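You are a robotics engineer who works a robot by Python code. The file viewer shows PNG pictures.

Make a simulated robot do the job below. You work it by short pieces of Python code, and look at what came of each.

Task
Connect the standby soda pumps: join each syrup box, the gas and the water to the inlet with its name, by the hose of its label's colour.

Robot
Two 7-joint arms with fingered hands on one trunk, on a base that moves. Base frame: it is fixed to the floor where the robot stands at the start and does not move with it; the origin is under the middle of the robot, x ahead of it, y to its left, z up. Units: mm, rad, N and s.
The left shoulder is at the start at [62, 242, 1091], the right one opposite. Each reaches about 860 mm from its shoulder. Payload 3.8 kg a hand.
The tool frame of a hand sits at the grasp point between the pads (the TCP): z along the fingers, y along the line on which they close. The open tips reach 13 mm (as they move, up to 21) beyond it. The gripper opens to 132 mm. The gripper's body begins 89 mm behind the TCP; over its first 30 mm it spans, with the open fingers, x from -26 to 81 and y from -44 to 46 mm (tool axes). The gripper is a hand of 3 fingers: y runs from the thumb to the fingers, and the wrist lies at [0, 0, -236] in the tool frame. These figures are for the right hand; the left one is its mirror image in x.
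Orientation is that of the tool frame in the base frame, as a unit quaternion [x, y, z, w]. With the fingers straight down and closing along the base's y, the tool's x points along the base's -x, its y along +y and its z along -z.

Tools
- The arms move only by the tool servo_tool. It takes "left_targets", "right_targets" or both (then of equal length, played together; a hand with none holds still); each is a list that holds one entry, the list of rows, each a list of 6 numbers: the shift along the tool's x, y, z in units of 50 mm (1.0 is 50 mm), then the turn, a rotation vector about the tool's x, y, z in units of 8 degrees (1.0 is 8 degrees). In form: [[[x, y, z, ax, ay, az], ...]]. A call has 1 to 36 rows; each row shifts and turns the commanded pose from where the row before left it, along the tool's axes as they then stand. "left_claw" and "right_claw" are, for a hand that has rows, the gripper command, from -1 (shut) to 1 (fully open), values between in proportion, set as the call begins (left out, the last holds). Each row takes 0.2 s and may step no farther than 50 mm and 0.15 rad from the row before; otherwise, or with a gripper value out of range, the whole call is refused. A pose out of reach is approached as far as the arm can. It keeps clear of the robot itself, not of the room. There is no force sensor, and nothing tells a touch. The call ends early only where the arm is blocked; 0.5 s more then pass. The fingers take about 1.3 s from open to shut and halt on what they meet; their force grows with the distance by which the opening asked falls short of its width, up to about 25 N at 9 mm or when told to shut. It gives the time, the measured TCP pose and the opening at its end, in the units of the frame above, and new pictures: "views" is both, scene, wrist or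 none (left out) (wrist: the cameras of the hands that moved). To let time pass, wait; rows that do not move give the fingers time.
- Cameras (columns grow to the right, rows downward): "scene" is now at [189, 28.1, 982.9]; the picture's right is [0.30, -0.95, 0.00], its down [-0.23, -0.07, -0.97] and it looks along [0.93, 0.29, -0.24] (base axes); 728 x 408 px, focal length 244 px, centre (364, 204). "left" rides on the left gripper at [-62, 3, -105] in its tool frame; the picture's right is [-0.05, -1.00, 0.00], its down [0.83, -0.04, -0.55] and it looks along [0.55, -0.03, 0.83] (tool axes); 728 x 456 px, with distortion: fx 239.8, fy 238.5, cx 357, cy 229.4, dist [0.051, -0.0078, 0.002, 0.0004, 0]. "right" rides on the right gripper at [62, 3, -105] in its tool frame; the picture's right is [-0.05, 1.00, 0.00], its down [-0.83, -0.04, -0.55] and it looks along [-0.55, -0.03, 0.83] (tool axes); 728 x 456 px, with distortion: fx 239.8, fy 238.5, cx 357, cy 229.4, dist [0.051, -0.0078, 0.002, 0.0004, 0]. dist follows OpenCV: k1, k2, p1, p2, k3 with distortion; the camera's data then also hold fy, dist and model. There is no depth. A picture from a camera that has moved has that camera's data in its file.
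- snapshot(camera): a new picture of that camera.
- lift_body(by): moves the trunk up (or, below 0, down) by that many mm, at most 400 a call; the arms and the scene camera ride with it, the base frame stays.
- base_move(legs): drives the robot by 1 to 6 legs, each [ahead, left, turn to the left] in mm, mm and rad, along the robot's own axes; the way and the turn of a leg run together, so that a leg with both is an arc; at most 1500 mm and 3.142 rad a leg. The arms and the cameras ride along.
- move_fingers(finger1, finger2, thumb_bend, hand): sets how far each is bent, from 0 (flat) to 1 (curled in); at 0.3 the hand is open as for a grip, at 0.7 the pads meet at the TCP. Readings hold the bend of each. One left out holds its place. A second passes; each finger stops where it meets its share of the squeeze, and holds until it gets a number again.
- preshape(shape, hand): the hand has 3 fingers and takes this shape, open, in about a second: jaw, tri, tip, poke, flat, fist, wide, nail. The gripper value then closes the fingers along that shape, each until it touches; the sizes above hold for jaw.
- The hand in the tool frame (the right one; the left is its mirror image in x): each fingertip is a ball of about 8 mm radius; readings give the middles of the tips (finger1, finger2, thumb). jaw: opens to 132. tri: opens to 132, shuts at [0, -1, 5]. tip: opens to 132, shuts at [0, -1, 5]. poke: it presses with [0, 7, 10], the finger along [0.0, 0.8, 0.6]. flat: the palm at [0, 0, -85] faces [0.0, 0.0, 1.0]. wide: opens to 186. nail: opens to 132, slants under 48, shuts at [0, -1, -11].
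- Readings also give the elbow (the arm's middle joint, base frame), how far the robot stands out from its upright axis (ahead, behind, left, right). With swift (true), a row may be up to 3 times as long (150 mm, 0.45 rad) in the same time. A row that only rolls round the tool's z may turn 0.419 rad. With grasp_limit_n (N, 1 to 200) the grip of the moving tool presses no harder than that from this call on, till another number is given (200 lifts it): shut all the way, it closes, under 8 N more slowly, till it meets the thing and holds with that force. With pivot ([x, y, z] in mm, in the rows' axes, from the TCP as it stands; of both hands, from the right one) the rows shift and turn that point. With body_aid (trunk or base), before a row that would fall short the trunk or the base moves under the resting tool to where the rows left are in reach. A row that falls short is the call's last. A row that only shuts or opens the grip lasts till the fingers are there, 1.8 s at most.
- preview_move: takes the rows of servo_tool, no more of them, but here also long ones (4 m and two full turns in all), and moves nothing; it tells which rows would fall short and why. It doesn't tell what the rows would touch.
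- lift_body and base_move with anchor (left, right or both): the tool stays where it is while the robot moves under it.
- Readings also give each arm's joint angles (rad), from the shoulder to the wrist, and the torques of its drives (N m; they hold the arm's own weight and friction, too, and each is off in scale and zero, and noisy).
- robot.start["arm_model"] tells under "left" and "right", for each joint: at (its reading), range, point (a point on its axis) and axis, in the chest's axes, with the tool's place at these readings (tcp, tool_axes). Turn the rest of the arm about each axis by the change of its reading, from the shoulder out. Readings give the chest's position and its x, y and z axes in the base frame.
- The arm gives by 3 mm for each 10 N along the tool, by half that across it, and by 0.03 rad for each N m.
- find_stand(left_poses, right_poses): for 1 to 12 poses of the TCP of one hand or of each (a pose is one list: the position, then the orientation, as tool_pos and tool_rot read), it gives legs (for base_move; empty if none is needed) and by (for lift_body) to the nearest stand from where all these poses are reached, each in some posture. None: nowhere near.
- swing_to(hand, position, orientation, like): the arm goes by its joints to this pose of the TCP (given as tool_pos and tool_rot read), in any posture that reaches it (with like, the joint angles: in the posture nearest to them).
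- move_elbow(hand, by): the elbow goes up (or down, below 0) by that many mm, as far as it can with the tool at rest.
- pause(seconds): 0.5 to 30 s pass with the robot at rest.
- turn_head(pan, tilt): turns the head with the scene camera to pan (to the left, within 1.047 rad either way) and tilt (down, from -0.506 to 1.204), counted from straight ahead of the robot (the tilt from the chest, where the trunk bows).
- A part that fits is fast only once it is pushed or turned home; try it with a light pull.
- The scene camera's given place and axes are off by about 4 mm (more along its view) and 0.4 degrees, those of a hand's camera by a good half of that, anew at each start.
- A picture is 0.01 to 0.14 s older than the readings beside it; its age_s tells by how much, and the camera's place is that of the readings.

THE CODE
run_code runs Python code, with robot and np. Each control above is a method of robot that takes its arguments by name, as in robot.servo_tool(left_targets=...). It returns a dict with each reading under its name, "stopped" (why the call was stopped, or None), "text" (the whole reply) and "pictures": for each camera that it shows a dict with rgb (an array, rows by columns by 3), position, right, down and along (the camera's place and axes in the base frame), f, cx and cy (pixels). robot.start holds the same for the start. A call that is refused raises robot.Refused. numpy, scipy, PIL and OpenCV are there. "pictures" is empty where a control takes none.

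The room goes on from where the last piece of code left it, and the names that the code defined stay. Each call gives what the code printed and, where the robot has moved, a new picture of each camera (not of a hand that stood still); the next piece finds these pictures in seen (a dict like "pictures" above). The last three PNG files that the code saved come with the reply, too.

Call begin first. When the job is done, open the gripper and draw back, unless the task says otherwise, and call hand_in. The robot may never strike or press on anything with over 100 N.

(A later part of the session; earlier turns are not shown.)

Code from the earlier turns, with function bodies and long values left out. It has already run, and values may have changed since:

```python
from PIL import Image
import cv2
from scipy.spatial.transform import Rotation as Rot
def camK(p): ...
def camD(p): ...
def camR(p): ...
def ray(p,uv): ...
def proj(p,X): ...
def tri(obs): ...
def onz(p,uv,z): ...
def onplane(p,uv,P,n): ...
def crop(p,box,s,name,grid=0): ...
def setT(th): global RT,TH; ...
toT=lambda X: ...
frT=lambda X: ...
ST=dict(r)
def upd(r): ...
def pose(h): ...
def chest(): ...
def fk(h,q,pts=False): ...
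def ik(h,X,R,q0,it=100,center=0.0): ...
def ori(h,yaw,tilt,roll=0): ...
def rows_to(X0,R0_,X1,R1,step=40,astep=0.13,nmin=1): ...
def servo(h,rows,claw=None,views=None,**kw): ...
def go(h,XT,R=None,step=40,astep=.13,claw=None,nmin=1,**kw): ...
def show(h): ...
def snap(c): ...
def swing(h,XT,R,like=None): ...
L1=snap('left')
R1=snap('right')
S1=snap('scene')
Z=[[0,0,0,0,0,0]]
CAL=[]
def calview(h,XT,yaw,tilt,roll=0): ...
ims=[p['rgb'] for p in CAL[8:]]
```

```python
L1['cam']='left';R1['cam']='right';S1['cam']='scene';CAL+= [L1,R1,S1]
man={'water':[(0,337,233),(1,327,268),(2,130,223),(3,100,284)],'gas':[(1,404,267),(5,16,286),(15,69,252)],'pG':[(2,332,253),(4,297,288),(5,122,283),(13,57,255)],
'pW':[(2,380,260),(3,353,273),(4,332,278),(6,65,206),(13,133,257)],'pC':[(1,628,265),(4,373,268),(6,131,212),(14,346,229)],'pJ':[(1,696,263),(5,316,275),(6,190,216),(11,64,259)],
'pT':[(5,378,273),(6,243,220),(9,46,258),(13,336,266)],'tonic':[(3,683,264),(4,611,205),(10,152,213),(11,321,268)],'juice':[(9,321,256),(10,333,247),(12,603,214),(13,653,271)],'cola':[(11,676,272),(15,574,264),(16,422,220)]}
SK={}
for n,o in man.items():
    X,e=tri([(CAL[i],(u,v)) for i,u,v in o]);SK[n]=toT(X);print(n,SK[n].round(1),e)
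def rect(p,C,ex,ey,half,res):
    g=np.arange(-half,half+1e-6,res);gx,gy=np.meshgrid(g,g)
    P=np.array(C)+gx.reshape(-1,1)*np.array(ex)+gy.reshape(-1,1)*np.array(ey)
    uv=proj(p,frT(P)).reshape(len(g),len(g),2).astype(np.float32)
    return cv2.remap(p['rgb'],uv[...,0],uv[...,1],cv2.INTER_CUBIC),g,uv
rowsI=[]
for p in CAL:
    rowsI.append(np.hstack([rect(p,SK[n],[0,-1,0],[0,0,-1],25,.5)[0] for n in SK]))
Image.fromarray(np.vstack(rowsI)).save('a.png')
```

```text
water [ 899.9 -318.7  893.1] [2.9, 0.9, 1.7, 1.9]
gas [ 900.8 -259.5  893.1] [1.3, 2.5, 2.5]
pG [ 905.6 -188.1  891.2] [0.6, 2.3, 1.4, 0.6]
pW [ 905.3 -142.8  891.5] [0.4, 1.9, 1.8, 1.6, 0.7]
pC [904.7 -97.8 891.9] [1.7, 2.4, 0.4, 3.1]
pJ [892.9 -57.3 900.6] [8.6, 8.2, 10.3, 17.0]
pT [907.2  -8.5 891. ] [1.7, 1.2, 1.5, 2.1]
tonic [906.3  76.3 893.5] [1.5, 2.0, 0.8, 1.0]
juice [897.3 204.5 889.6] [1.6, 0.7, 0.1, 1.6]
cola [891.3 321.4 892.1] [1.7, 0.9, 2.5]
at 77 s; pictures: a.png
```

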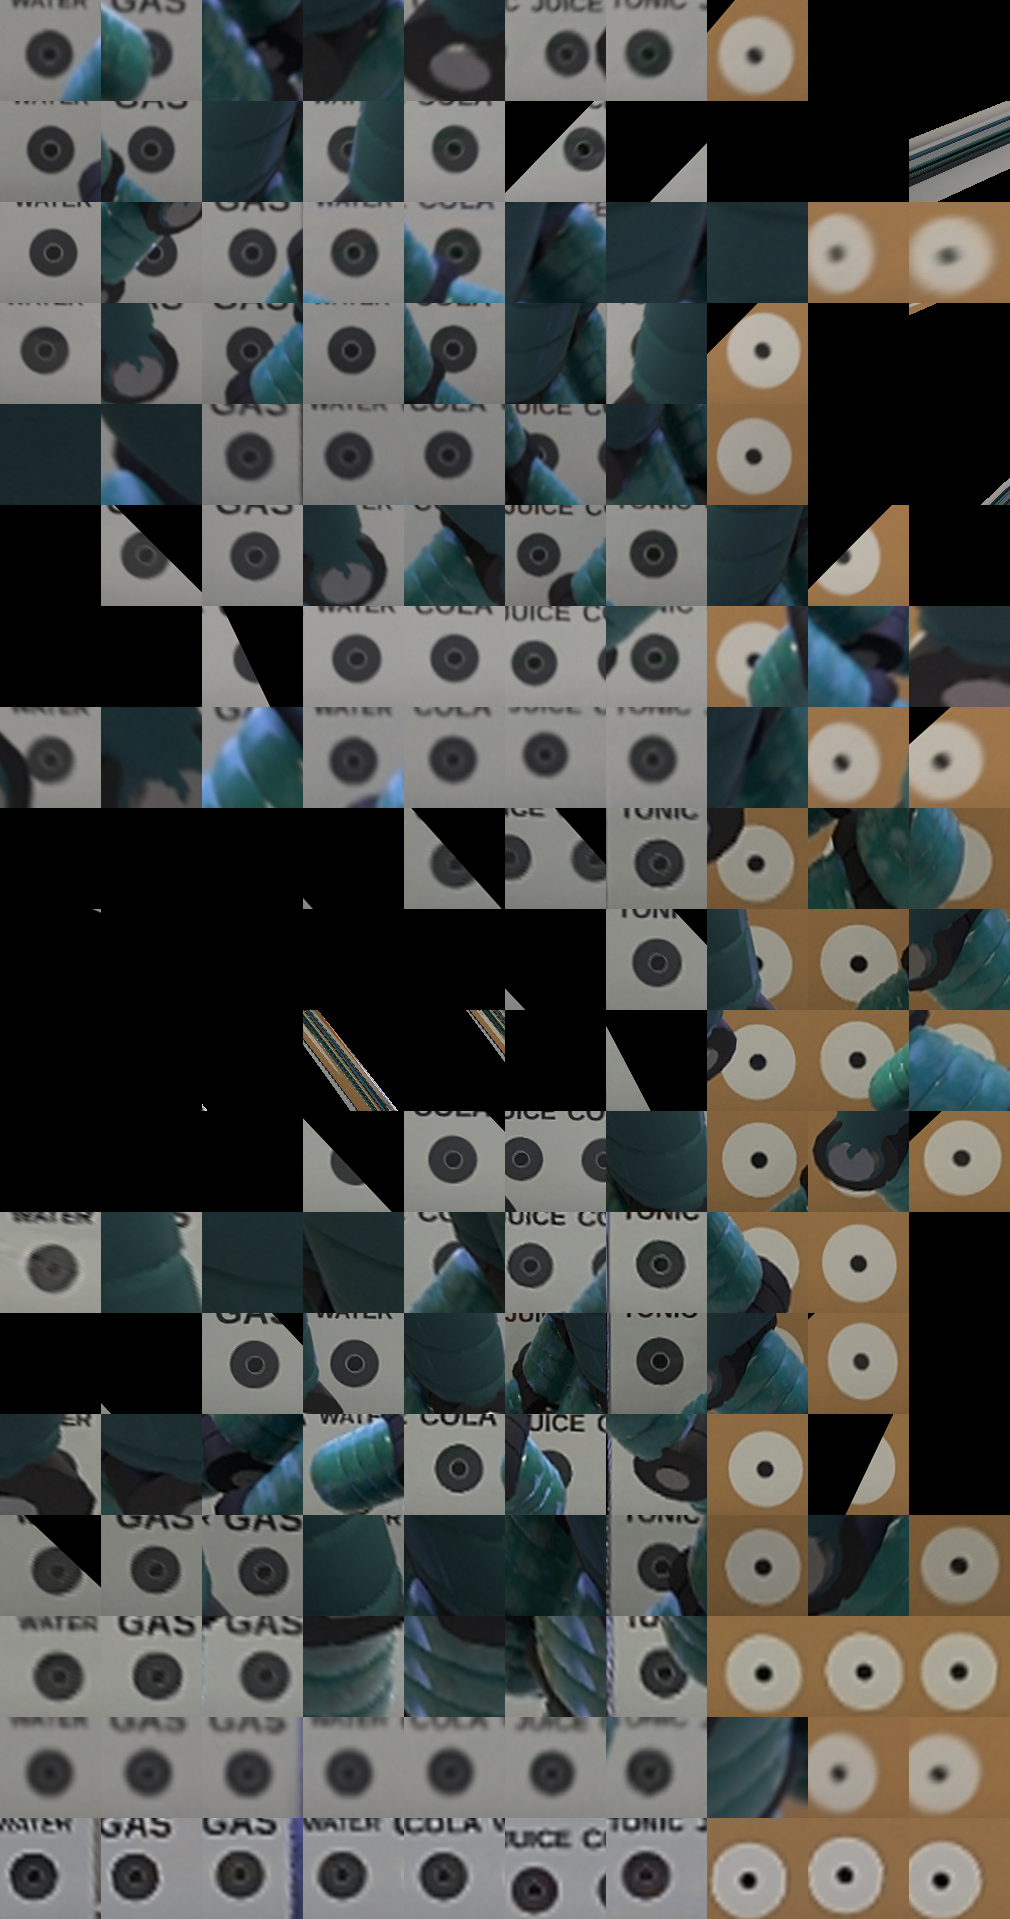

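```python
from scipy.optimize import least_squares
from scipy.ndimage import map_coordinates,gaussian_filter
SK['pJ']=(SK['pC']+SK['pT'])/2
BOX=('tonic','juice','cola')
def finddisc(p,n,C=None,minfrac=.8,dbg=False):
    C=SK[n] if C is None else C
    Xc=(frT(C)-p['position'])@camR(p)
    if Xc[2]<30 or np.hypot(*Xc[:2])/Xc[2]>1.75:return None
    res=.25;im,g,uv=rect(p,C,[0,-1,0],[0,0,-1],34,res)
    valid=(uv[...,0]>2)&(uv[...,0]<p['rgb'].shape[1]-3)&(uv[...,1]>2)&(uv[...,1]<p['rgb'].shape[0]-3)
    f=im.astype(float);box=n in BOX;r0=18.5 if box else 12.
    G=gaussian_filter(f[...,2] if box else -f[...,0],2)
    an=np.linspace(0,2*np.pi,72,endpoint=False);cs,sn=np.cos(an),np.sin(an)
    samp=lambda A,x,y:map_coordinates(A,[(y+34)/res,(x+34)/res],order=1)
    cx,cy=np.meshgrid(np.arange(-10,10.1,.5),np.arange(-10,10.1,.5));cx=cx.ravel()[:,None];cy=cy.ravel()[:,None]
    sc=np.clip(samp(G,cx+(r0-1.5)*cs,cy+(r0-1.5)*sn)-samp(G,cx+(r0+1.5)*cs,cy+(r0+1.5)*sn),-10,40).mean(1)
    k=sc.argmax();c=np.array([cx[k,0],cy[k,0]])
    rr=np.arange(r0-3.5,r0+3.5,.1)
    for it in range(2):
        x=c[0]+rr[None]*cs[:,None];y=c[1]+rr[None]*sn[:,None]
        pr=samp(G,x,y);ok=samp(valid.astype(float),x,y).min(1)>.99
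        a=pr[:,:8].mean(1);b=pr[:,-8:].mean(1)
        col=np.stack([samp(f[...,j],x[:,-8:],y[:,-8:]).mean(1) for j in range(3)],1)
        coli=np.stack([samp(f[...,j],x[:,:8],y[:,:8]).mean(1) for j in range(3)],1)
        ok&=(a-b>30)&(col[:,0]>col[:,1]-10)&(coli[:,0]>coli[:,1]-14)
        if ok.mean()<minfrac:return None
        e=rr[0]+.1*np.clip((pr-b[:,None])/(a-b+1e-6)[:,None],0,1).sum(1)
        A=np.c_[np.ones(72),cs,sn]
        if ok.mean()>.75:A=np.c_[A,np.cos(2*an),np.sin(2*an)]
        w=ok.astype(float)
        for j in range(4):
            s=np.linalg.lstsq(A*w[:,None],e*w,rcond=None)[0];rs=e-A@s;w=ok*(np.abs(rs)<max(.25,2*np.std(rs[w>0])))
        c=c+s[1:3]
    if w.mean()<minfrac*.85 or np.std(rs[w>0])>.4:return None
    X=np.array(C)+np.array([0,-c[0],-c[1]])
    if dbg:print(n,'r',s[0].round(2),'frac',w.mean().round(2),'sd',np.std(rs[w>0]).round(2))
    return proj(p,frT(X))
def corr(p,d):
    q=dict(p);R=camR(p);R2=R@Rot.from_rotvec(d[3:6]).as_matrix()
    q['position']=np.array(p['position'])+R@d[:3];q['right'],q['down'],q['along']=R2.T;return q
OBS=[]
for i,p in enumerate(CAL):
    for n in SK:
        uv=finddisc(p,n)
        if uv is not None:OBS.append((i,n,uv))
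print(len(OBS))
NAMES=list(SK);CI={'left':0,'right':1,'scene':2}
def BA(pv=None):
    def unpack(x):return x[:30].reshape(10,3),x[30:48].reshape(3,6),x[48:].reshape(-1,6)
    def res(x):
        P,D,V=unpack(x);o=[]
        cams=[corr(p,D[CI[p['cam']]]+(V[i] if pv else 0)) for i,p in enumerate(CAL)]
        for i,n,uv in OBS:o.append((proj(cams[i],frT(P[NAMES.index(n)]))-uv)/.25)
        o.append((D/np.array([[2.5]*3+[.005]*3]*2+[[5]*3+[.008]*3])).ravel())
        if pv:o.append((V/np.array([pv[0]]*3+[pv[1]]*3)).ravel())
        return np.concatenate(o)
    x0=np.r_[np.array([SK[n] for n in NAMES]).ravel(),np.zeros(18+(6*len(CAL) if pv else 0))]
    s=least_squares(res,x0,x_scale='jac',loss='soft_l1');P,D,V=unpack(s.x)
    e=s.fun[:2*len(OBS)].reshape(-1,2)*.25
    print('rms px',np.sqrt((e**2).mean()));return P,D,V,e,s
P,D,V,e,s=BA()
print(P,D)
for (i,n,uv),ee in zip(OBS,e):print(i,n,ee.round(2),end='; ')
```

```text
80
rms px 0.5288433135022802
[[ 905.089 -318.434  892.577]
 [ 905.668 -258.373  892.689]
 [ 907.329 -186.329  892.095]
 [ 908.258 -141.053  891.962]
 [ 908.834  -96.605  891.966]
 [ 909.712  -51.483  891.807]
 [ 910.754   -6.01   891.181]
 [ 911.589   78.431  891.154]
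 [ 896.319  206.555  891.853]
 [ 893.795  328.777  892.319]] [[ 3.708 -0.406 -0.453 -0.01   0.003 -0.005]
 [ 1.112  0.435  3.004 -0.01  -0.001 -0.001]
 [ 0.088 -3.081 -3.237  0.002  0.004  0.004]]
0 water [-0.65  0.62]; 0 pJ [-0.37  0.8 ]; 0 pT [-0.59  0.55]; 0 tonic [-0.22  0.41]; 1 water [-0.06 -0.1 ]; 1 gas [ 0.09 -0.13]; 1 pC [0.18 0.01]; 1 pJ [ 0.21 -0.08]; 2 water [0.81 0.52]; 2 pG [ 0.08 -0.2 ]; 2 pW [ 0.11 -0.2 ]; 2 juice [ 0.14 -0.66]; 2 cola [ 1.13 -0.09]; 3 water [-0.7  -1.14]; 3 pW [-0.06 -1.35]; 4 pG [-0.47  0.06]; 4 pW [-0.17  0.2 ]; 4 pC [-0.63  0.5 ]; 4 tonic [1.54 0.12]; 5 pG [0.23 0.07]; 5 pJ [-0.08  0.15]; 5 pT [ 0.32 -0.17]; 6 pW [1.74 0.04]; 6 pC [ 0.08 -0.06]; 6 pJ [-0.1  -0.06]; 6 pT [ 0.04 -0.48]; 7 water [0.03 0.41]; 7 pW [0.36 0.35]; 7 pC [-0.12  0.38]; 7 pJ [0.02 0.33]; 7 pT [0.16 0.18]; 7 juice [-0.23  0.14]; 8 pJ [-1.56  0.4 ]; 8 pT [-0.36  0.3 ]; 8 tonic [-0.62  0.11]; 9 pT [-0.32  0.99]; 10 tonic [ 0.26 -0.22]; 11 pC [ 0.21 -0.94]; 11 pJ [ 0.35 -0.87]; 11 tonic [-0.78 -1.61]; 11 cola [-1.92 -0.16]; 12 water [ 0.07 -0.58]; 12 pJ [ 0.51 -0.33]; 12 pT [ 1.02 -0.6 ]; 12 juice [0.14 0.18]; 13 pG [-1.79  0.04]; 13 pW [-0.55  0.23]; 13 pT [ 0.07 -0.07]; 13 juice [0.08 0.02]; 14 pC [-0.03  0.97]; 14 tonic [0.04 0.95]; 15 gas [0.01 0.49]; 15 pG [0.73 0.4 ]; 15 tonic [-0.15 -0.09]; 15 cola [-0.12  0.43]; 16 water [0.16 0.03]; 16 gas [ 0.06 -0.01]; 16 pG [ 0.65 -0.06]; 16 tonic [ 0.72 -0.35]; 16 juice [ 0.14 -0.19]; 16 cola [1.04 0.25]; 17 water [-0.26 -0.21]; 17 gas [-0.39 -0.22]; 17 pG [-0.31 -0.27]; 17 pW [-0.29 -0.27]; 17 pC [-0.53 -0.25]; 17 pJ [-0.45 -0.18]; 17 pT [-0.46 -0.33]; 17 juice [-0.45 -0.27]; 17 cola [1.18 0.06]; 18 water [ 0.07 -0.12]; 18 gas [ 0.14 -0.19]; 18 pG [-0.09  0.02]; 18 pW [-0.23  0.05]; 18 pC [0.06 0.04]; 18 pJ [-0.05  0.04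]; 18 pT [-0.16  0.26]; 18 tonic [0.09 0.26]; 18 juice [ 0.52 -0.04]; 18 cola [-0.14 -0.35];
at 77 s; pictures: none, as the robot has not moved
```

```python
P,D,V,e,s=BA((0.7,0.002))
print(P,D)
MT={'right':np.array([62,3,-105.]),'left':np.array([-62,3,-105.])}
for i,p in enumerate(CAL[:16]):
    X,R=p['tool'];dd=camR(p).T@(X+R@MT[p['cam']]-p['position'])
    print(i,V[i,:3].round(2),(V[i,3:]*1000).round(1),dd.round(1))
print(np.linalg.norm(np.diff(P,axis=0),axis=1))
```

```text
rms px 0.03825479517612449
[[ 904.678 -320.091  891.591]
 [ 905.508 -259.979  891.616]
 [ 906.658 -188.002  891.581]
 [ 907.396 -142.956  891.537]
 [ 908.251  -97.973  891.337]
 [ 909.008  -52.946  891.307]
 [ 909.743   -7.742  891.229]
 [ 911.095   76.918  891.178]
 [ 896.34   205.942  891.327]
 [ 893.652  326.624  891.204]] [[ 2.467  0.195 -0.486 -0.006  0.001 -0.004]
 [-1.094  0.479  2.743 -0.006  0.    -0.001]
 [ 0.452 -1.824 -2.829  0.003  0.006  0.005]]
0 [-0.36  0.48 -0.19] [-1.1 -0.6  0.5] [-0.8 -0.5  0.8]
1 [ 0.25 -0.31  0.15] [ 0.5  0.  -0.1] [-0.2 -1.4  0.8]
2 [ 0.47 -0.31  0.12] [ 0.6  0.6 -0.4] [ 1.6 -2.3  0.1]
3 [-0.03 -0.94  0.1 ] [ 0.9 -0.1 -0.3] [-1.1 -2.7  0.2]
4 [-0.2   0.53 -0.64] [-0.4  0.2  1.3] [-1.7  0.4 -0.5]
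5 [ 0.39 -0.07 -0.24] [ 0.   0.1 -0.4] [-0.4  0.6  0.3]
6 [-0.35 -0.07  0.41] [0.1 0.5 0. ] [-0.4 -0.1 -0.6]
7 [0.25 0.43 0.17] [-1.  -0.2 -0.6] [-1.1  1.4 -0.7]
8 [-0.05  0.3  -0.18] [-0.6 -0.9 -0.4] [1.  2.5 0.9]
9 [-0.2   0.3  -0.29] [-0.5 -0.9 -0.5] [-2.3  1.8 -1.2]
10 [-0.01 -0.35 -0.03] [ 0.5 -0.   0.4] [-0.2 -1.1  1.5]
11 [-0.69 -0.87  1.07] [ 1.1 -0.1  0.2] [-0.7 -0.4  1.4]
12 [ 0.38 -0.12  0.05] [0.4 0.9 0.3] [-0.1 -1.  -0.2]
13 [-0.1  -0.55 -0.9 ] [0.5 0.  0.2] [-0.9 -0.1 -1.6]
14 [ 0.09  0.63 -0.05] [-1.   0.2  0.6] [ 0.7  0.7 -2.5]
15 [0.   0.24 1.01] [-0.4  0.2 -0.9] [0.6 1.4 1.8]
[ 60.117  71.986  45.053  44.992  45.033  45.21   84.671 129.865 120.711]
at 77 s; pictures: none, as the robot has not moved
```

```python
for n,x in zip(NAMES,P):SK[n]=x.copy()
DC={c:D[i].copy() for c,i in CI.items()}
CC=[corr(p,D[CI[p['cam']]]+V[i]) for i,p in enumerate(CAL)]
_snap=snap
def snap(c):
    p=_snap(c);p['cam']=c;q=corr(p,DC[c]);q['raw']=p;return q
from PIL import ImageDraw
def rect2(p,C,ex,ey,hx,hy,res):
    gx,gy=np.meshgrid(np.arange(-hx,hx,res),np.arange(-hy,hy,res))
    Pp=np.array(C,float)+gx.reshape(-1,1)*np.array(ex)+gy.reshape(-1,1)*np.array(ey)
    Xc=(frT(Pp)-p['position'])@camR(p)
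    uv=proj(p,frT(Pp));bad=(Xc[:,2]<5)|(np.hypot(Xc[:,0],Xc[:,1])>2.0*Xc[:,2]);uv[bad]=-10
    uv=uv.reshape(*gx.shape,2).astype(np.float32)
    return cv2.remap(p['rgb'],uv[...,0],uv[...,1],cv2.INTER_CUBIC)
def top(p,u,v,z,hu,hv,res,tick=10):
    im=Image.fromarray(rect2(p,[u,v,z],[0,-1,0],[-1,0,0],hv,hu,res));d=ImageDraw.Draw(im,'RGBA')
    for vv in np.arange(np.ceil((v-hv)/tick)*tick,v+hv,tick):
        x=(v+hv-vv)/res;d.line([x,0,x,im.height],fill=(255,255,0,50));d.text((x+2,0),'%d'%vv,fill=(255,255,0))
    for uu in np.arange(np.ceil((u-hu)/tick)*tick,u+hu,tick):
        y=(u+hu-uu)/res;d.line([0,y,im.width,y],fill=(255,255,0,50));d.text((0,y),'%d'%uu,fill=(255,255,0))
    return np.array(im)
def front(p,u,v,z,hv,hz,res,tick=10):
    im=Image.fromarray(rect2(p,[u,v,z],[0,-1,0],[0,0,-1],hv,hz,res));d=ImageDraw.Draw(im,'RGBA')
    for vv in np.arange(np.ceil((v-hv)/tick)*tick,v+hv,tick):
        x=(v+hv-vv)/res;d.line([x,0,x,im.height],fill=(255,255,0,50));d.text((x+2,0),'%d'%vv,fill=(255,255,0))
    for zz in np.arange(np.ceil((z-hz)/tick)*tick,z+hz,tick):
        y=(z+hz-zz)/res;d.line([0,y,im.width,y],fill=(255,255,0,50));d.text((0,y),'%d'%zz,fill=(255,255,0))
    return np.array(im)
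def save(ims,name='a.png',cols=2):
    H=max(i.shape[0] for i in ims);W=max(i.shape[1] for i in ims)
    ims=[np.pad(i,((0,H-i.shape[0]+4),(0,W-i.shape[1]+4),(0,0))) for i in ims]
    while len(ims)%cols:ims.append(ims[0]*0)
    Image.fromarray(np.vstack([np.hstack(ims[i:i+cols]) for i in range(0,len(ims),cols)])).save(name)
save([front(CC[i],u,v,870,50,40,.15) for i,u,v in((1,905,-290),(3,907.5,-140),(13,909.5,-20),(11,911,77))],'a.png')
save([top(CC[i],815,55,850,45,50,.15) for i in(4,6,9,12,13,16)],'b.png',3)
```

```text
at 77 s; pictures: a.png
```

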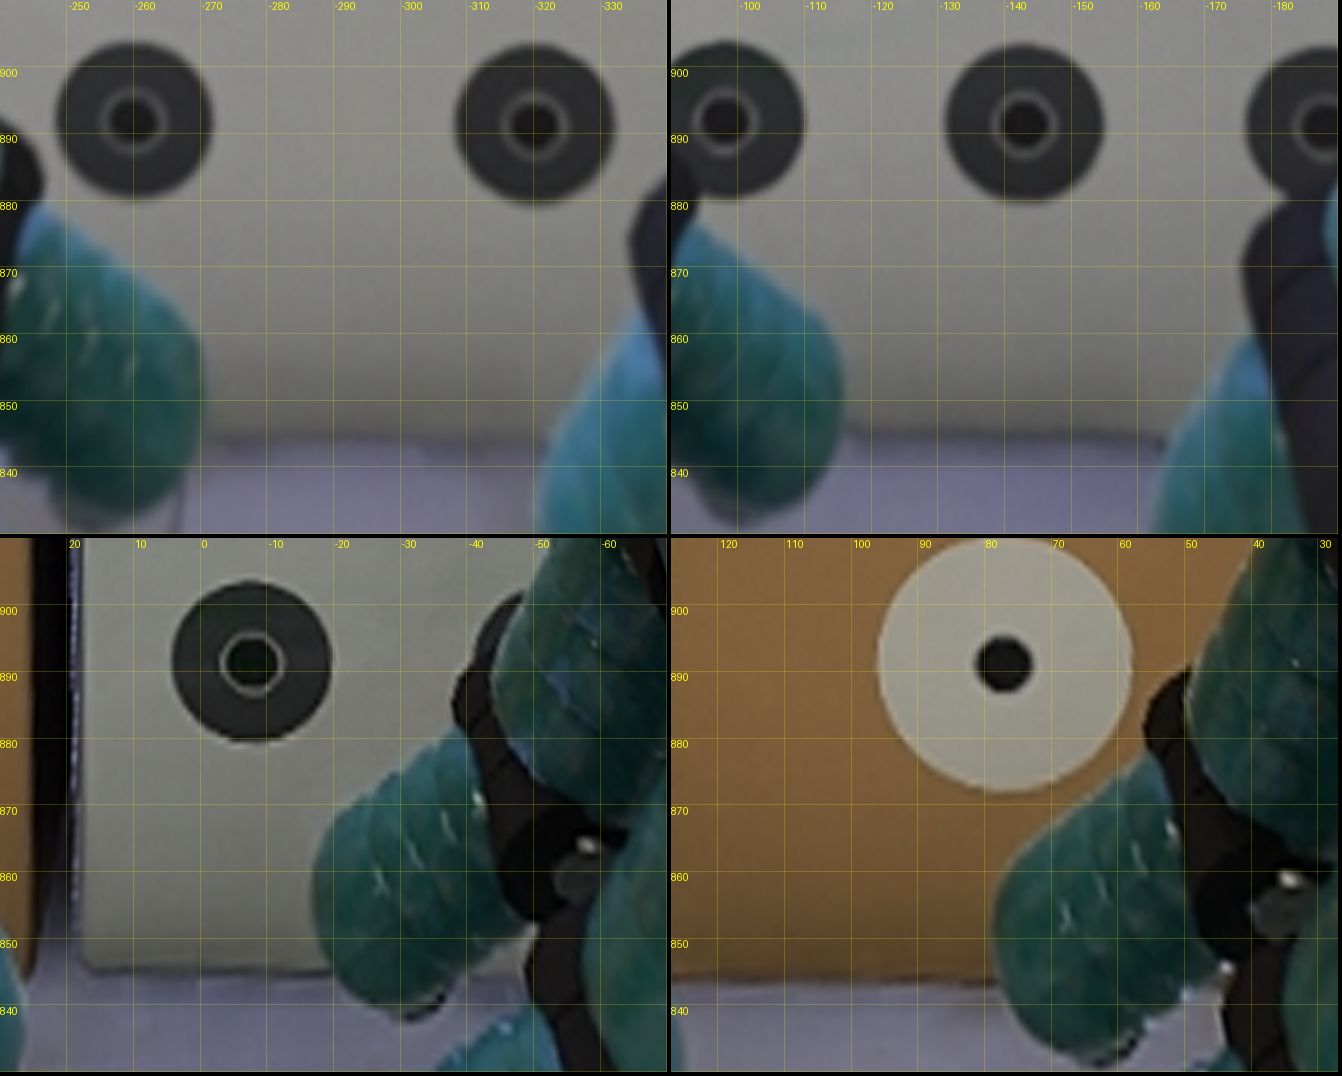

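View /workdir/runs/start0/b.png

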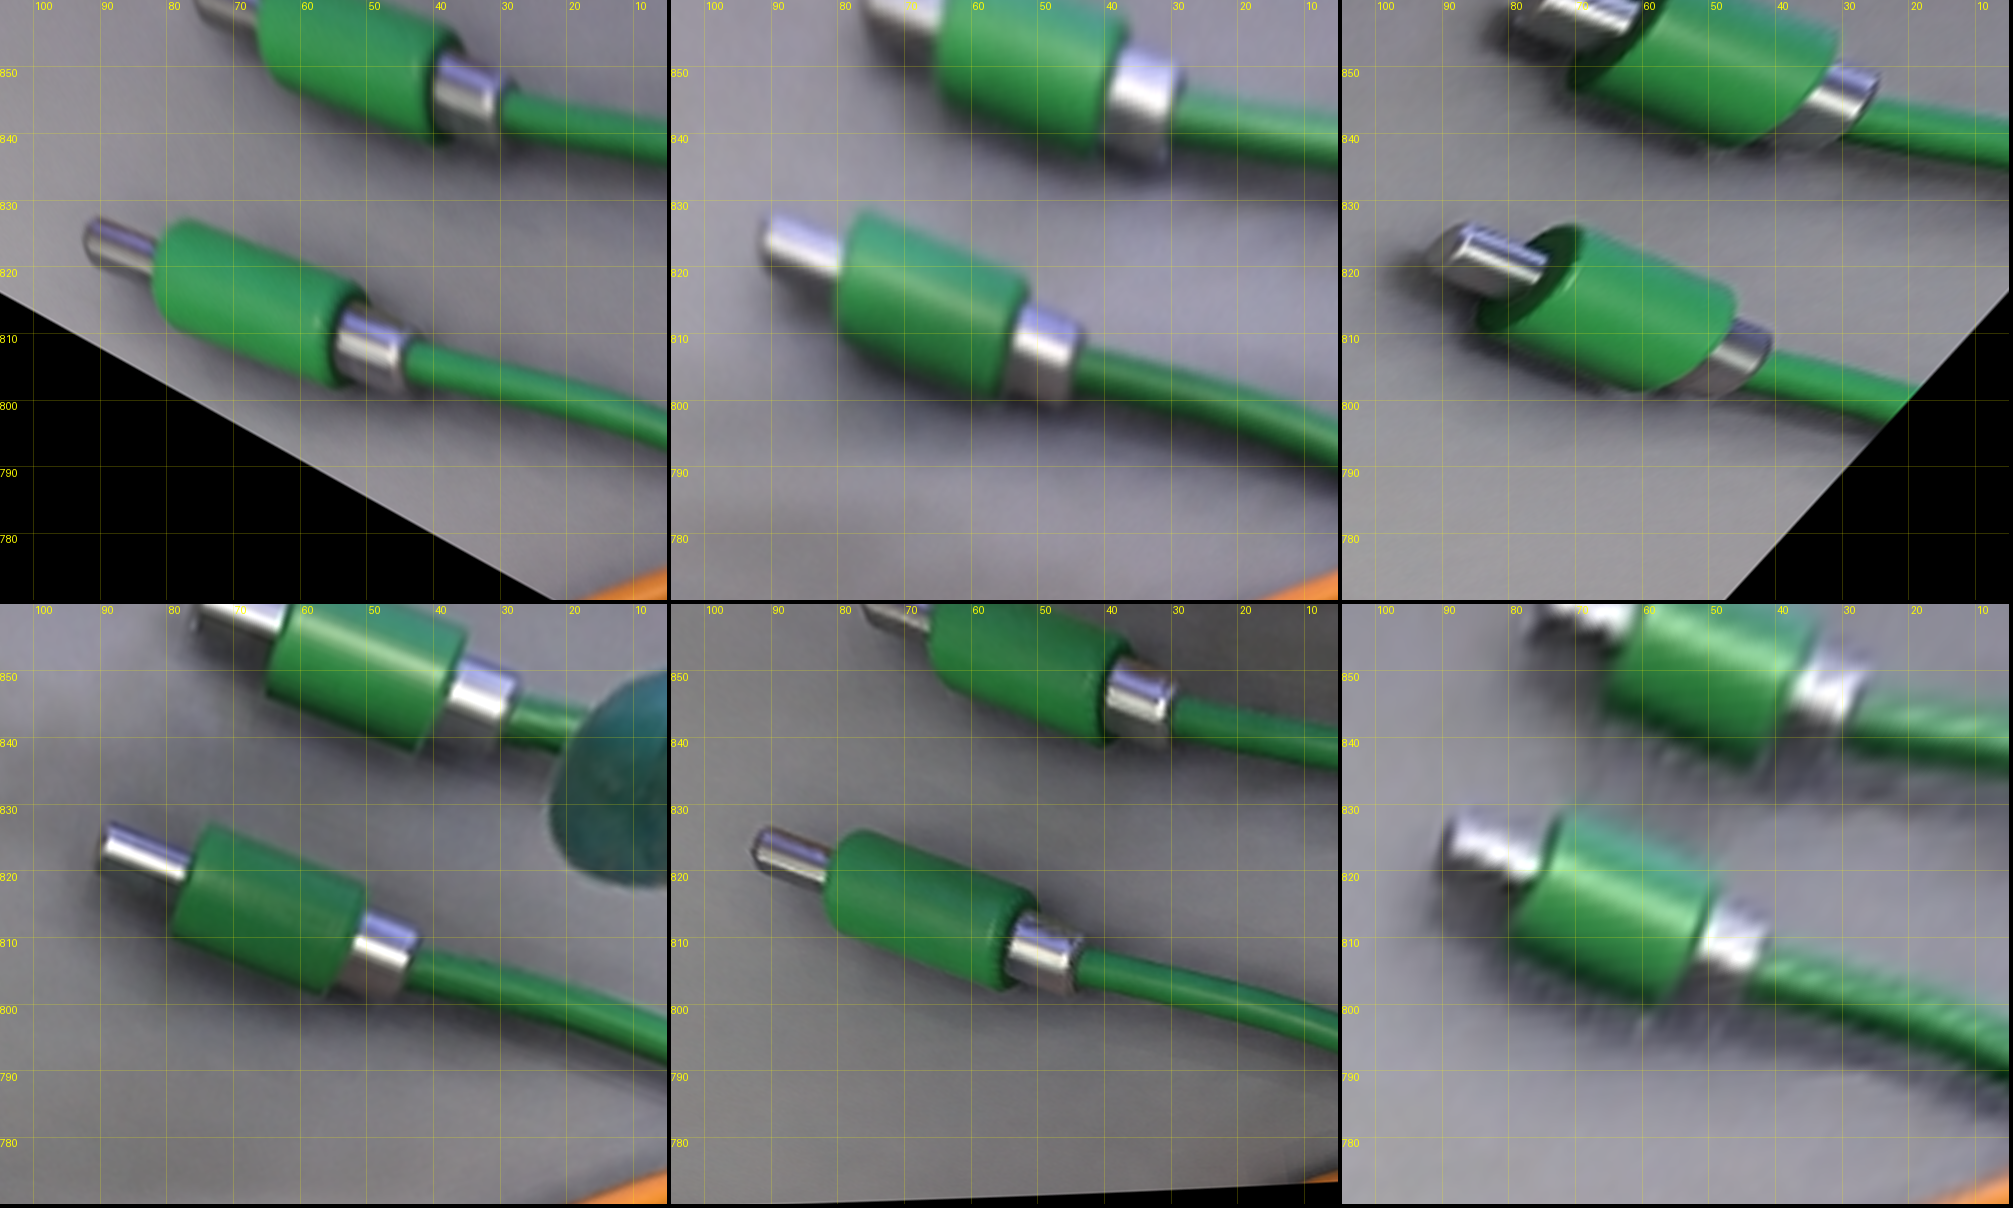

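```python
ZT=843.3
def mountR(h):
    s=1 if h=='right' else -1
    t=np.array([62*s,3.2,-105.]);al=np.array([0,0,-12.])-t;al/=np.linalg.norm(al)
    rt=np.cross([0,0,-1.],al);rt/=np.linalg.norm(rt)
    if rt[1]*s<0:rt=-rt
    return t,np.array([rt,np.cross(al,rt),al]).T
for h in('right','left'):print(mountR(h)[1].T,Rot.from_matrix(mountR(h)[1]).as_rotvec())
def toolof(p):
    h=p['cam'];t,M=mountR(h);q=corr(p,np.zeros(6))
    Rc=camR(p)@Rot.from_rotvec(DC[h][3:]).as_matrix().T;pos=p['position']-Rc@DC[h][:3]
    R=Rc@M.T;return pos-R@t,R
def zoom(p,box,s):
    im=Image.fromarray(p['rgb']).crop(box);return im.resize((im.width*s,im.height*s),Image.BICUBIC)
def drawpts(im,p,box,s,Xs,col,line=True):
    d=ImageDraw.Draw(im);uv=(np.atleast_2d(proj(p,Xs))-np.array(box[:2])+.5)*s
    if line:d.line([tuple(x) for x in uv],fill=col)
    else:
        for x in uv:d.ellipse([x[0]-2,x[1]-2,x[0]+2,x[1]+2],outline=col)
def circ(C,n,r,k=40):
    n=n/np.linalg.norm(n);a=np.cross(n,[0.1,0.2,1]);a/=np.linalg.norm(a);b=np.cross(n,a);t=np.linspace(0,2*np.pi,k)[:,None]
    return C+r*(np.cos(t)*a+np.sin(t)*b)
ims=[]
for h in('right','left'):
    p=snap(h);X,R=toolof(p);box=(270,150,450,270);im=zoom(p,box,5)
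    for f in ST[h+'_fingertips']:
        C=X+R@np.array(f);drawpts(im,p,box,5,circ(C,C-p['position'],8),(255,255,0))
    ims.append(np.array(im));print(ST[h+'_fingertips'])
save(ims)
```

```text
[[-0.052  0.999  0.   ]
 [-0.831 -0.043 -0.555]
 [-0.554 -0.029  0.832]] [-0.452 -0.476  1.571]
[[-0.052 -0.999 -0.   ]
 [ 0.831 -0.043 -0.555]
 [ 0.554 -0.029  0.832]] [-0.452  0.476 -1.571]
[[11.8, 20.1, 5.1], [-12.3, 20.7, 5.1], [0.0, -23.7, 3.6]]
[[-11.7, 21.4, 5.4], [11.6, 21.7, 5.8], [-0.6, -21.3, 3.7]]
at 77 s; pictures: a.png
```

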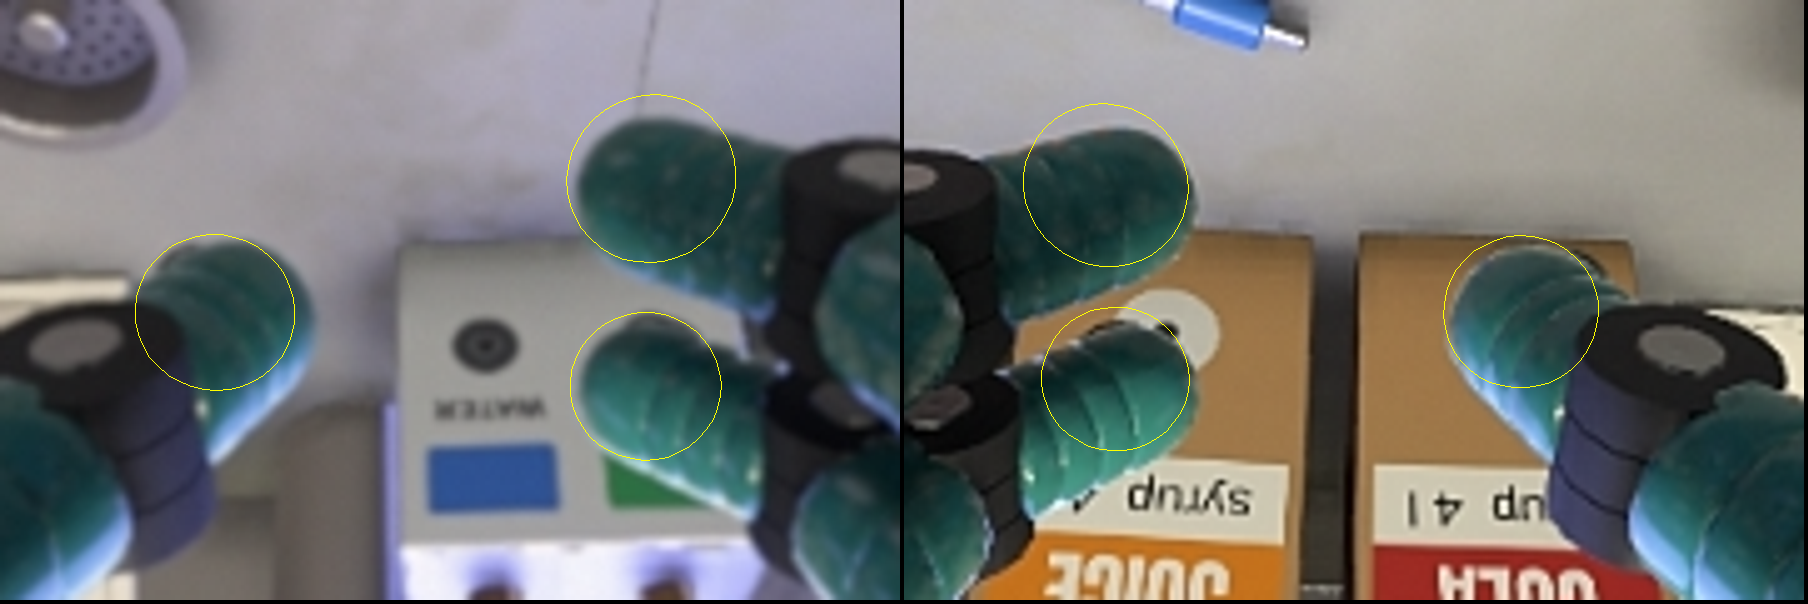

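```python
from scipy.spatial import ConvexHull
from scipy.ndimage import binary_dilation,binary_opening
PL=dict(r=7.7,L=24.,pr=3.4,pL=13.5,fr=5.5,fL=9.)
def dirT(yaw,pit=0):
    y,p=np.radians([yaw,pit]);return np.array([np.cos(y)*np.cos(p),np.sin(y)*np.cos(p),np.sin(p)])
def cylpts(F,d,s0,s1,r,k=28):return np.vstack([circ(F+d*s0,d,r,k+1)[:-1],circ(F+d*s1,d,r,k+1)[:-1]])
def sdist(p,PT,px):
    e=ConvexHull(proj(p,frT(PT))).equations;return (px@e[:,:2].T+e[:,2]).max(1)
HUE={'green':135,'blue':218,'red':358,'orange':27,'yellow':53}
def colprob(rgb,col):
    hsv=cv2.cvtColor(rgb.astype(np.float32)/255,cv2.COLOR_RGB2HSV);H,S,Vv=hsv[...,0],hsv[...,1],hsv[...,2]
    f=rgb.astype(float)+4;R_,G,B=f[...,0],f[...,1],f[...,2];m=f.max(-1)
    sc={'green':(G-np.maximum(R_,B))/m/.42,'blue':(B-np.maximum(R_*1.15,G*1.15))/m/.33,'red':(R_-np.maximum(G,B*.9))/m/.6,'orange':(R_-B)/m/.72,'yellow':(G-B)/m/.66}[col]
    teal=(H>160)&(H<205)&(S>.3)
    teal=binary_dilation(binary_opening(teal,iterations=1),iterations=1)
    return np.clip(sc,0,1),teal
def fitplug(views,col,F,yaw,pit=0,free='uvy',its=3,size=False,prior=None):
    x=np.r_[F,yaw,pit,PL['r'],PL['L']].astype(float);idx=['uvzyp'.index(c) for c in free]+([5,6] if size else [])
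    pr=[colprob(p['rgb'],col) for p in views];x00=x.copy()
    for it in range(its):
        data=[];F_=x[:3];d=dirT(x[3],x[4])
        for p,(cp,teal) in zip(views,pr):
            uv=proj(p,frT(cylpts(F_,d,-x[6],0,x[5])));m=12 if it==0 else 5
            x0,y0=np.maximum(uv.min(0)-m,0).astype(int);x1,y1=np.minimum(uv.max(0)+m,np.array(cp.shape[::-1])-1).astype(int)
            gx,gy=np.meshgrid(np.arange(x0,x1+1),np.arange(y0,y1+1));px=np.c_[gx.ravel(),gy.ravel()]
            sd=sdist(p,cylpts(F_,d,-x[6],0,x[5]),px);w=(np.abs(sd)<(m-1))&~teal[px[:,1],px[:,0]]
            cam=toT(p['position']);ax=(cam-F_)@d
            if it>0:
                if ax>-3:w&=sdist(p,cylpts(F_,d,0,PL['pL'],PL['pr']),px)>1
                if ax<-x[6]+3:w&=sdist(p,cylpts(F_,d,-x[6]-PL['fL'],-x[6],PL['fr']),px)>1
            w&=sdist(p,cylpts(F_,d,-x[6]-40,-x[6]-PL['fL'],5),px)>0
            data.append((p,px[w],cp[px[w,1],px[w,0]]))
        sig=1.5 if it==0 else .55
        def res(z):
            y=x.copy();y[idx]=z;d=dirT(y[3],y[4]);PT=cylpts(y[:3],d,-y[6],0,y[5])
            o=[1/(1+np.exp(np.clip(sdist(p,PT,px)/sig,-30,30)))-c for p,px,c in data]
            if prior is not None:o.append((y[:5]-x00[:5])/np.array(prior)*.5)
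            return np.concatenate(o)
        s=least_squares(res,x[idx],diff_step=None,loss='soft_l1',f_scale=.3,max_nfev=40);x[idx]=s.x
    return x
def overlay(p,x,s=None,half=None,extra=None):
    F=np.array(x[:3]);d=dirT(x[3],x[4]);c=proj(p,frT(F-d*5));dist=np.linalg.norm(frT(F)-p['position'])
    if half is None:half=int(max(20,45*p['f']/((frT(F)-p['position'])@camR(p)[:,2])))
    s=s or max(2,int(300/half));box=(int(c[0])-half,int(c[1])-half,int(c[0])+half,int(c[1])+half);im=zoom(p,box,s);dr=ImageDraw.Draw(im)
    for a,b,r_,col in((-PL['L'],0,PL['r'],(255,255,255)),(0,PL['pL'],PL['pr'],(255,0,255)),(-PL['L']-PL['fL'],-PL['L'],PL['fr'],(0,255,255))):
        uv=proj(p,frT(cylpts(F,d,a,b,r_)));hv=ConvexHull(uv).vertices;q=(uv[np.r_[hv,hv[:1]]]-np.array(box[:2])+.5)*s
        dr.line([tuple(t) for t in q],fill=col)
    if extra is not None:
        for E in extra:drawpts(im,p,box,s,frT(E),(255,255,0))
    a=np.array(im)
    return a[::-1,::-1].copy() if p.get('cam')!='scene' else a
vs=[CC[i] for i in(4,6,8,9,10,12,13,14)]
x=fitplug(vs,'green',[855,62,851],71,0,'uvzyp',size=True);print(x)
x2=fitplug(vs,'green',[818,77,851],71,0,'uvzyp',size=True);print(x2)
save([overlay(p,x) for p in vs],'a.png',4)
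```

```text
[855.962  62.68  848.672  70.452   2.646   7.224  26.376]
[818.082  77.44  849.726  70.46    3.705   7.407  25.603]
at 77 s; pictures: none, as the robot has not moved
```

```python
def save(ims,name='a.png',cols=2):
    H=max(i.shape[0] for i in ims);W=max(i.shape[1] for i in ims)
    ims=[np.pad(i,((0,H-i.shape[0]+4),(0,W-i.shape[1]+4),(0,0))) for i in ims]
    cols=min(cols,len(ims))
    while len(ims)%cols:ims.append(ims[0]*0)
    im=Image.fromarray(np.vstack([np.hstack(ims[i:i+cols]) for i in range(0,len(ims),cols)]))
    k=1900/max(im.size)
    if k<1:im=im.resize((int(im.width*k),int(im.height*k)),Image.LANCZOS)
    im.save(name)
save([overlay(p,x2) for p in vs[:2]+vs[3:4]+vs[5:]],'a.png',3)
```

```text
at 77 s; pictures: a.png
```

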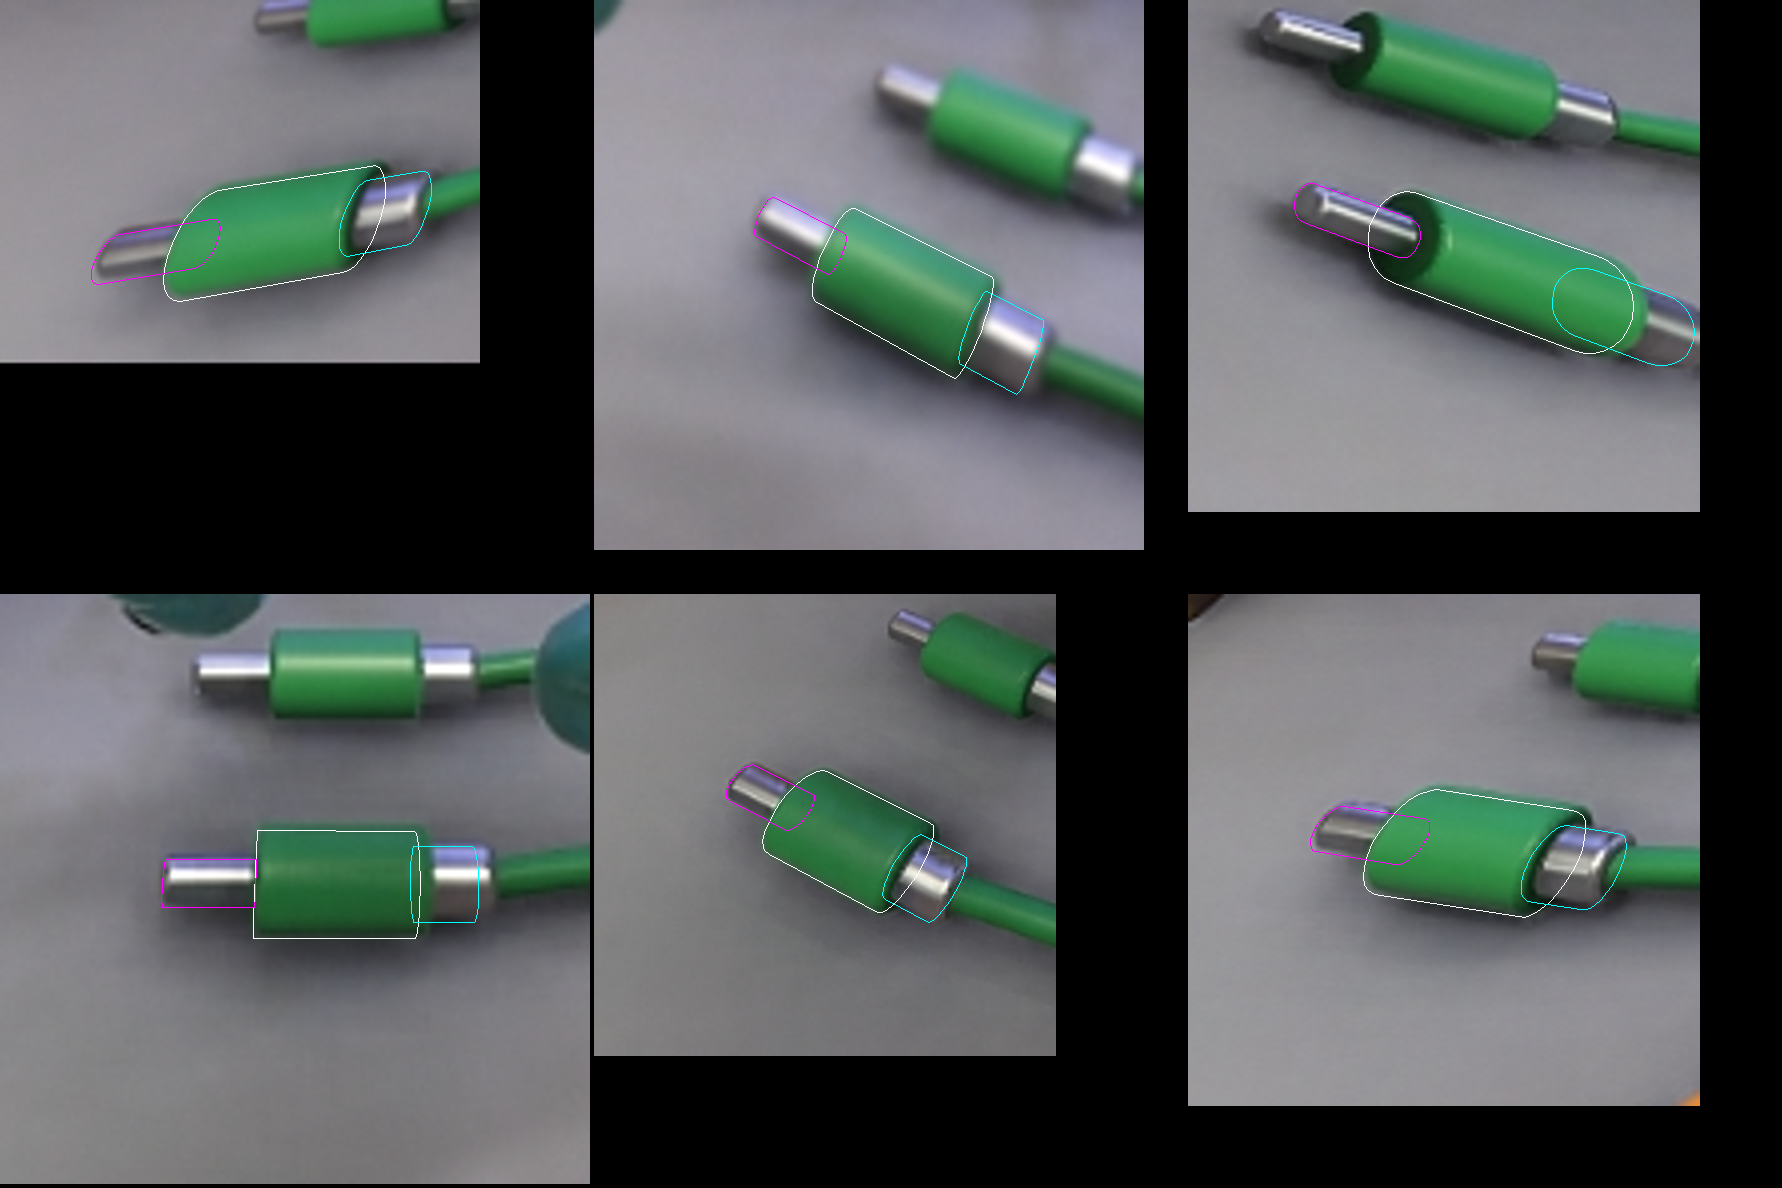

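```python
PL.update(r=7.5,L=26.,pr=3.5,pL=13.8,fr=5.6,fL=9.);ZT=842.;ZP=ZT+7.5
LAST={}
def cur(h):
    p=snap(h);LAST[h]=p;X,R=toolof(p);return X,R
def desc(h,X,R):
    RTt=RT.T@R;f=(-1 if h=='right' else 1)*RTt[:,0]
    return '%s T %s yaw %.1f tilt %.1f roll %.1f w %.1f'%(h,toT(X).round(1),np.degrees(np.arctan2(f[1],f[0])),np.degrees(np.arcsin(f[2])),np.degrees(np.arcsin(RTt[2,1])),ST[h+'_gripper_width'])
def path(h,wps,step=30,astep=.12,claw=None,start=None,quiet=False,**kw):
    X0,R0_=start if start is not None else cur(h);rows=[]
    for w in wps:
        X1=frT(w[0]) if w[0] is not None else X0;R1=w[1] if len(w)>1 and w[1] is not None else R0_
        rows+=rows_to(X0,R0_,X1,R1,w[2] if len(w)>2 else step,astep);X0,R0_=X1,R1
    for i in range(0,len(rows),36):
        r=servo(h,rows[i:i+36],claw,**kw)
        if r.get('stopped'):break
    upd(robot.pause(seconds=0.5))
    X,R=cur(h)
    if not quiet:print(desc(h,X,R),'err',toT(X-X0).round(1),'q',ST[h+'_joint angles'])
    return r
def rel(h,dT,step=5,R=None,**kw):
    X,R0_=cur(h);return path(h,[(toT(X)+np.array(dT,float),R)],step,start=(X,R0_),**kw)
def claw_w(w):return (w-26.2)/68-0.6
def grasp_pose(h,x,tilt=10,back=21.3,roll=0):
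    d=dirT(x[3]);a=np.radians(tilt)
    X=np.array(x[:3])-d*(back+5*np.sin(a));X[2]=ZT+7.8+12*np.sin(a)+5*np.cos(a)
    return X,ori(h,x[3],tilt,roll)
xg=np.r_[x[:2],ZP,x[3],0]
X,R=grasp_pose('right',xg);print(X)
path('right',[([760,-60,1000],ori('right',50,12)),([X[0]-8,X[1],950],R),([X[0]-4,X[1],895],R,15)],claw=claw_w(27))
xg=fitplug([LAST['right']],'green',xg[:3],xg[3]);print(xg)
save([overlay(LAST['right'],xg)])
```

```text
[848.545  41.79  856.808]
right T [845.1  41.  892.9] yaw 70.6 tilt 10.1 roll -0.1 w 26.7 err [ 0.5 -0.8 -2.1] q [2.011, 0.171, -1.084, 0.291, 1.477, -1.48, -2.271]
[854.926  63.526 849.5    68.71    0.      7.5    26.   ]
at 82 s; pictures: scene, right, a.png
```

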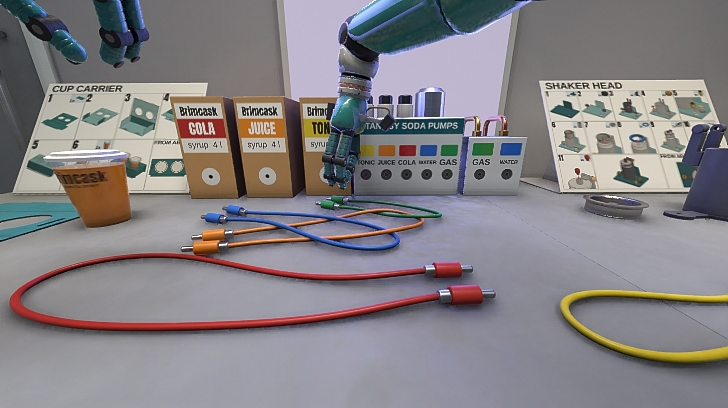

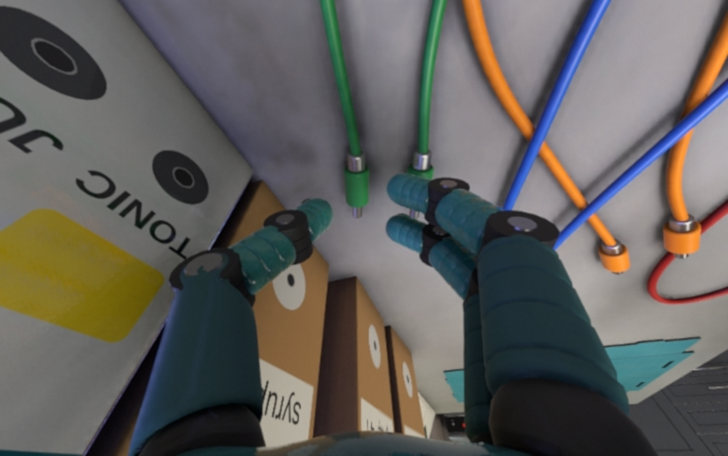

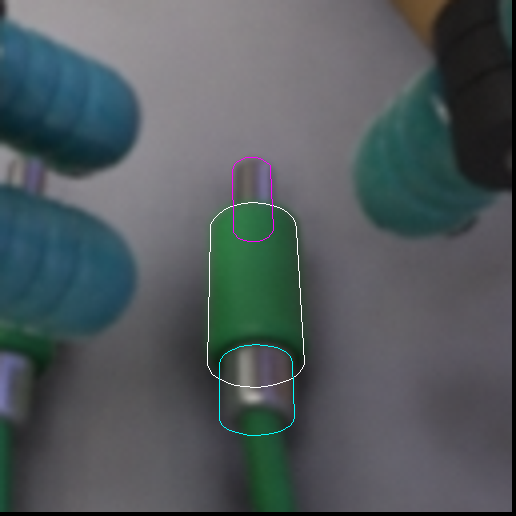

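```python
xg[3]=70.
X,R=grasp_pose('right',xg);print(X)
path('right',[([X[0],X[1],875],R,8),(X+[0,0,3],R,5)])
path('right',[(X,R,3)])
p=LAST['right'];xg2=fitplug([p],'green',xg[:3],xg[3]);print(xg2, ST['right_fingertips'],ST['right_joint torques'])
Xc,Rc=toolof(p);print([toT(Xc+Rc@np.array(f)).round(1) for f in ST['right_fingertips']])
save([overlay(p,xg2),np.array(zoom(snap('scene'),(300,160,380,225),8))])
```

```text
[847.344  42.694 856.808]
right T [843.6  41.6 858.2] yaw 70.2 tilt 9.6 roll -0.3 w 26.7 err [-3.7 -1.1 -1.6] q [1.976, 0.117, -1.084, 0.213, 1.454, -1.424, -2.302]
!! right hand out of reach, approached as far as the arm can: row 1 (row 1: the arm is stretched; short by 4.0 mm and 0.0 rad)
right T [843.7  41.6 858.3] yaw 70.2 tilt 9.6 roll -0.3 w 26.7 err [-3.7 -1.1  1.5] q [1.976, 0.117, -1.084, 0.213, 1.454, -1.424, -2.302]
[854.248  63.138 849.5    68.786   0.      7.5    26.   ] [[12.9, 22.5, 4.8], [-12.3, 20.7, 5.1], [0.0, -23.7, 3.6]] [19.03, 4.76, 2.38, 0.65, 0.03, 0.15, -0.05]
[array([818.5,  38. , 851.3]), array([828.6,  60.8, 855.2]), array([866.2,  34.1, 854.9])]
at 85 s; pictures: scene, right, a.png
```

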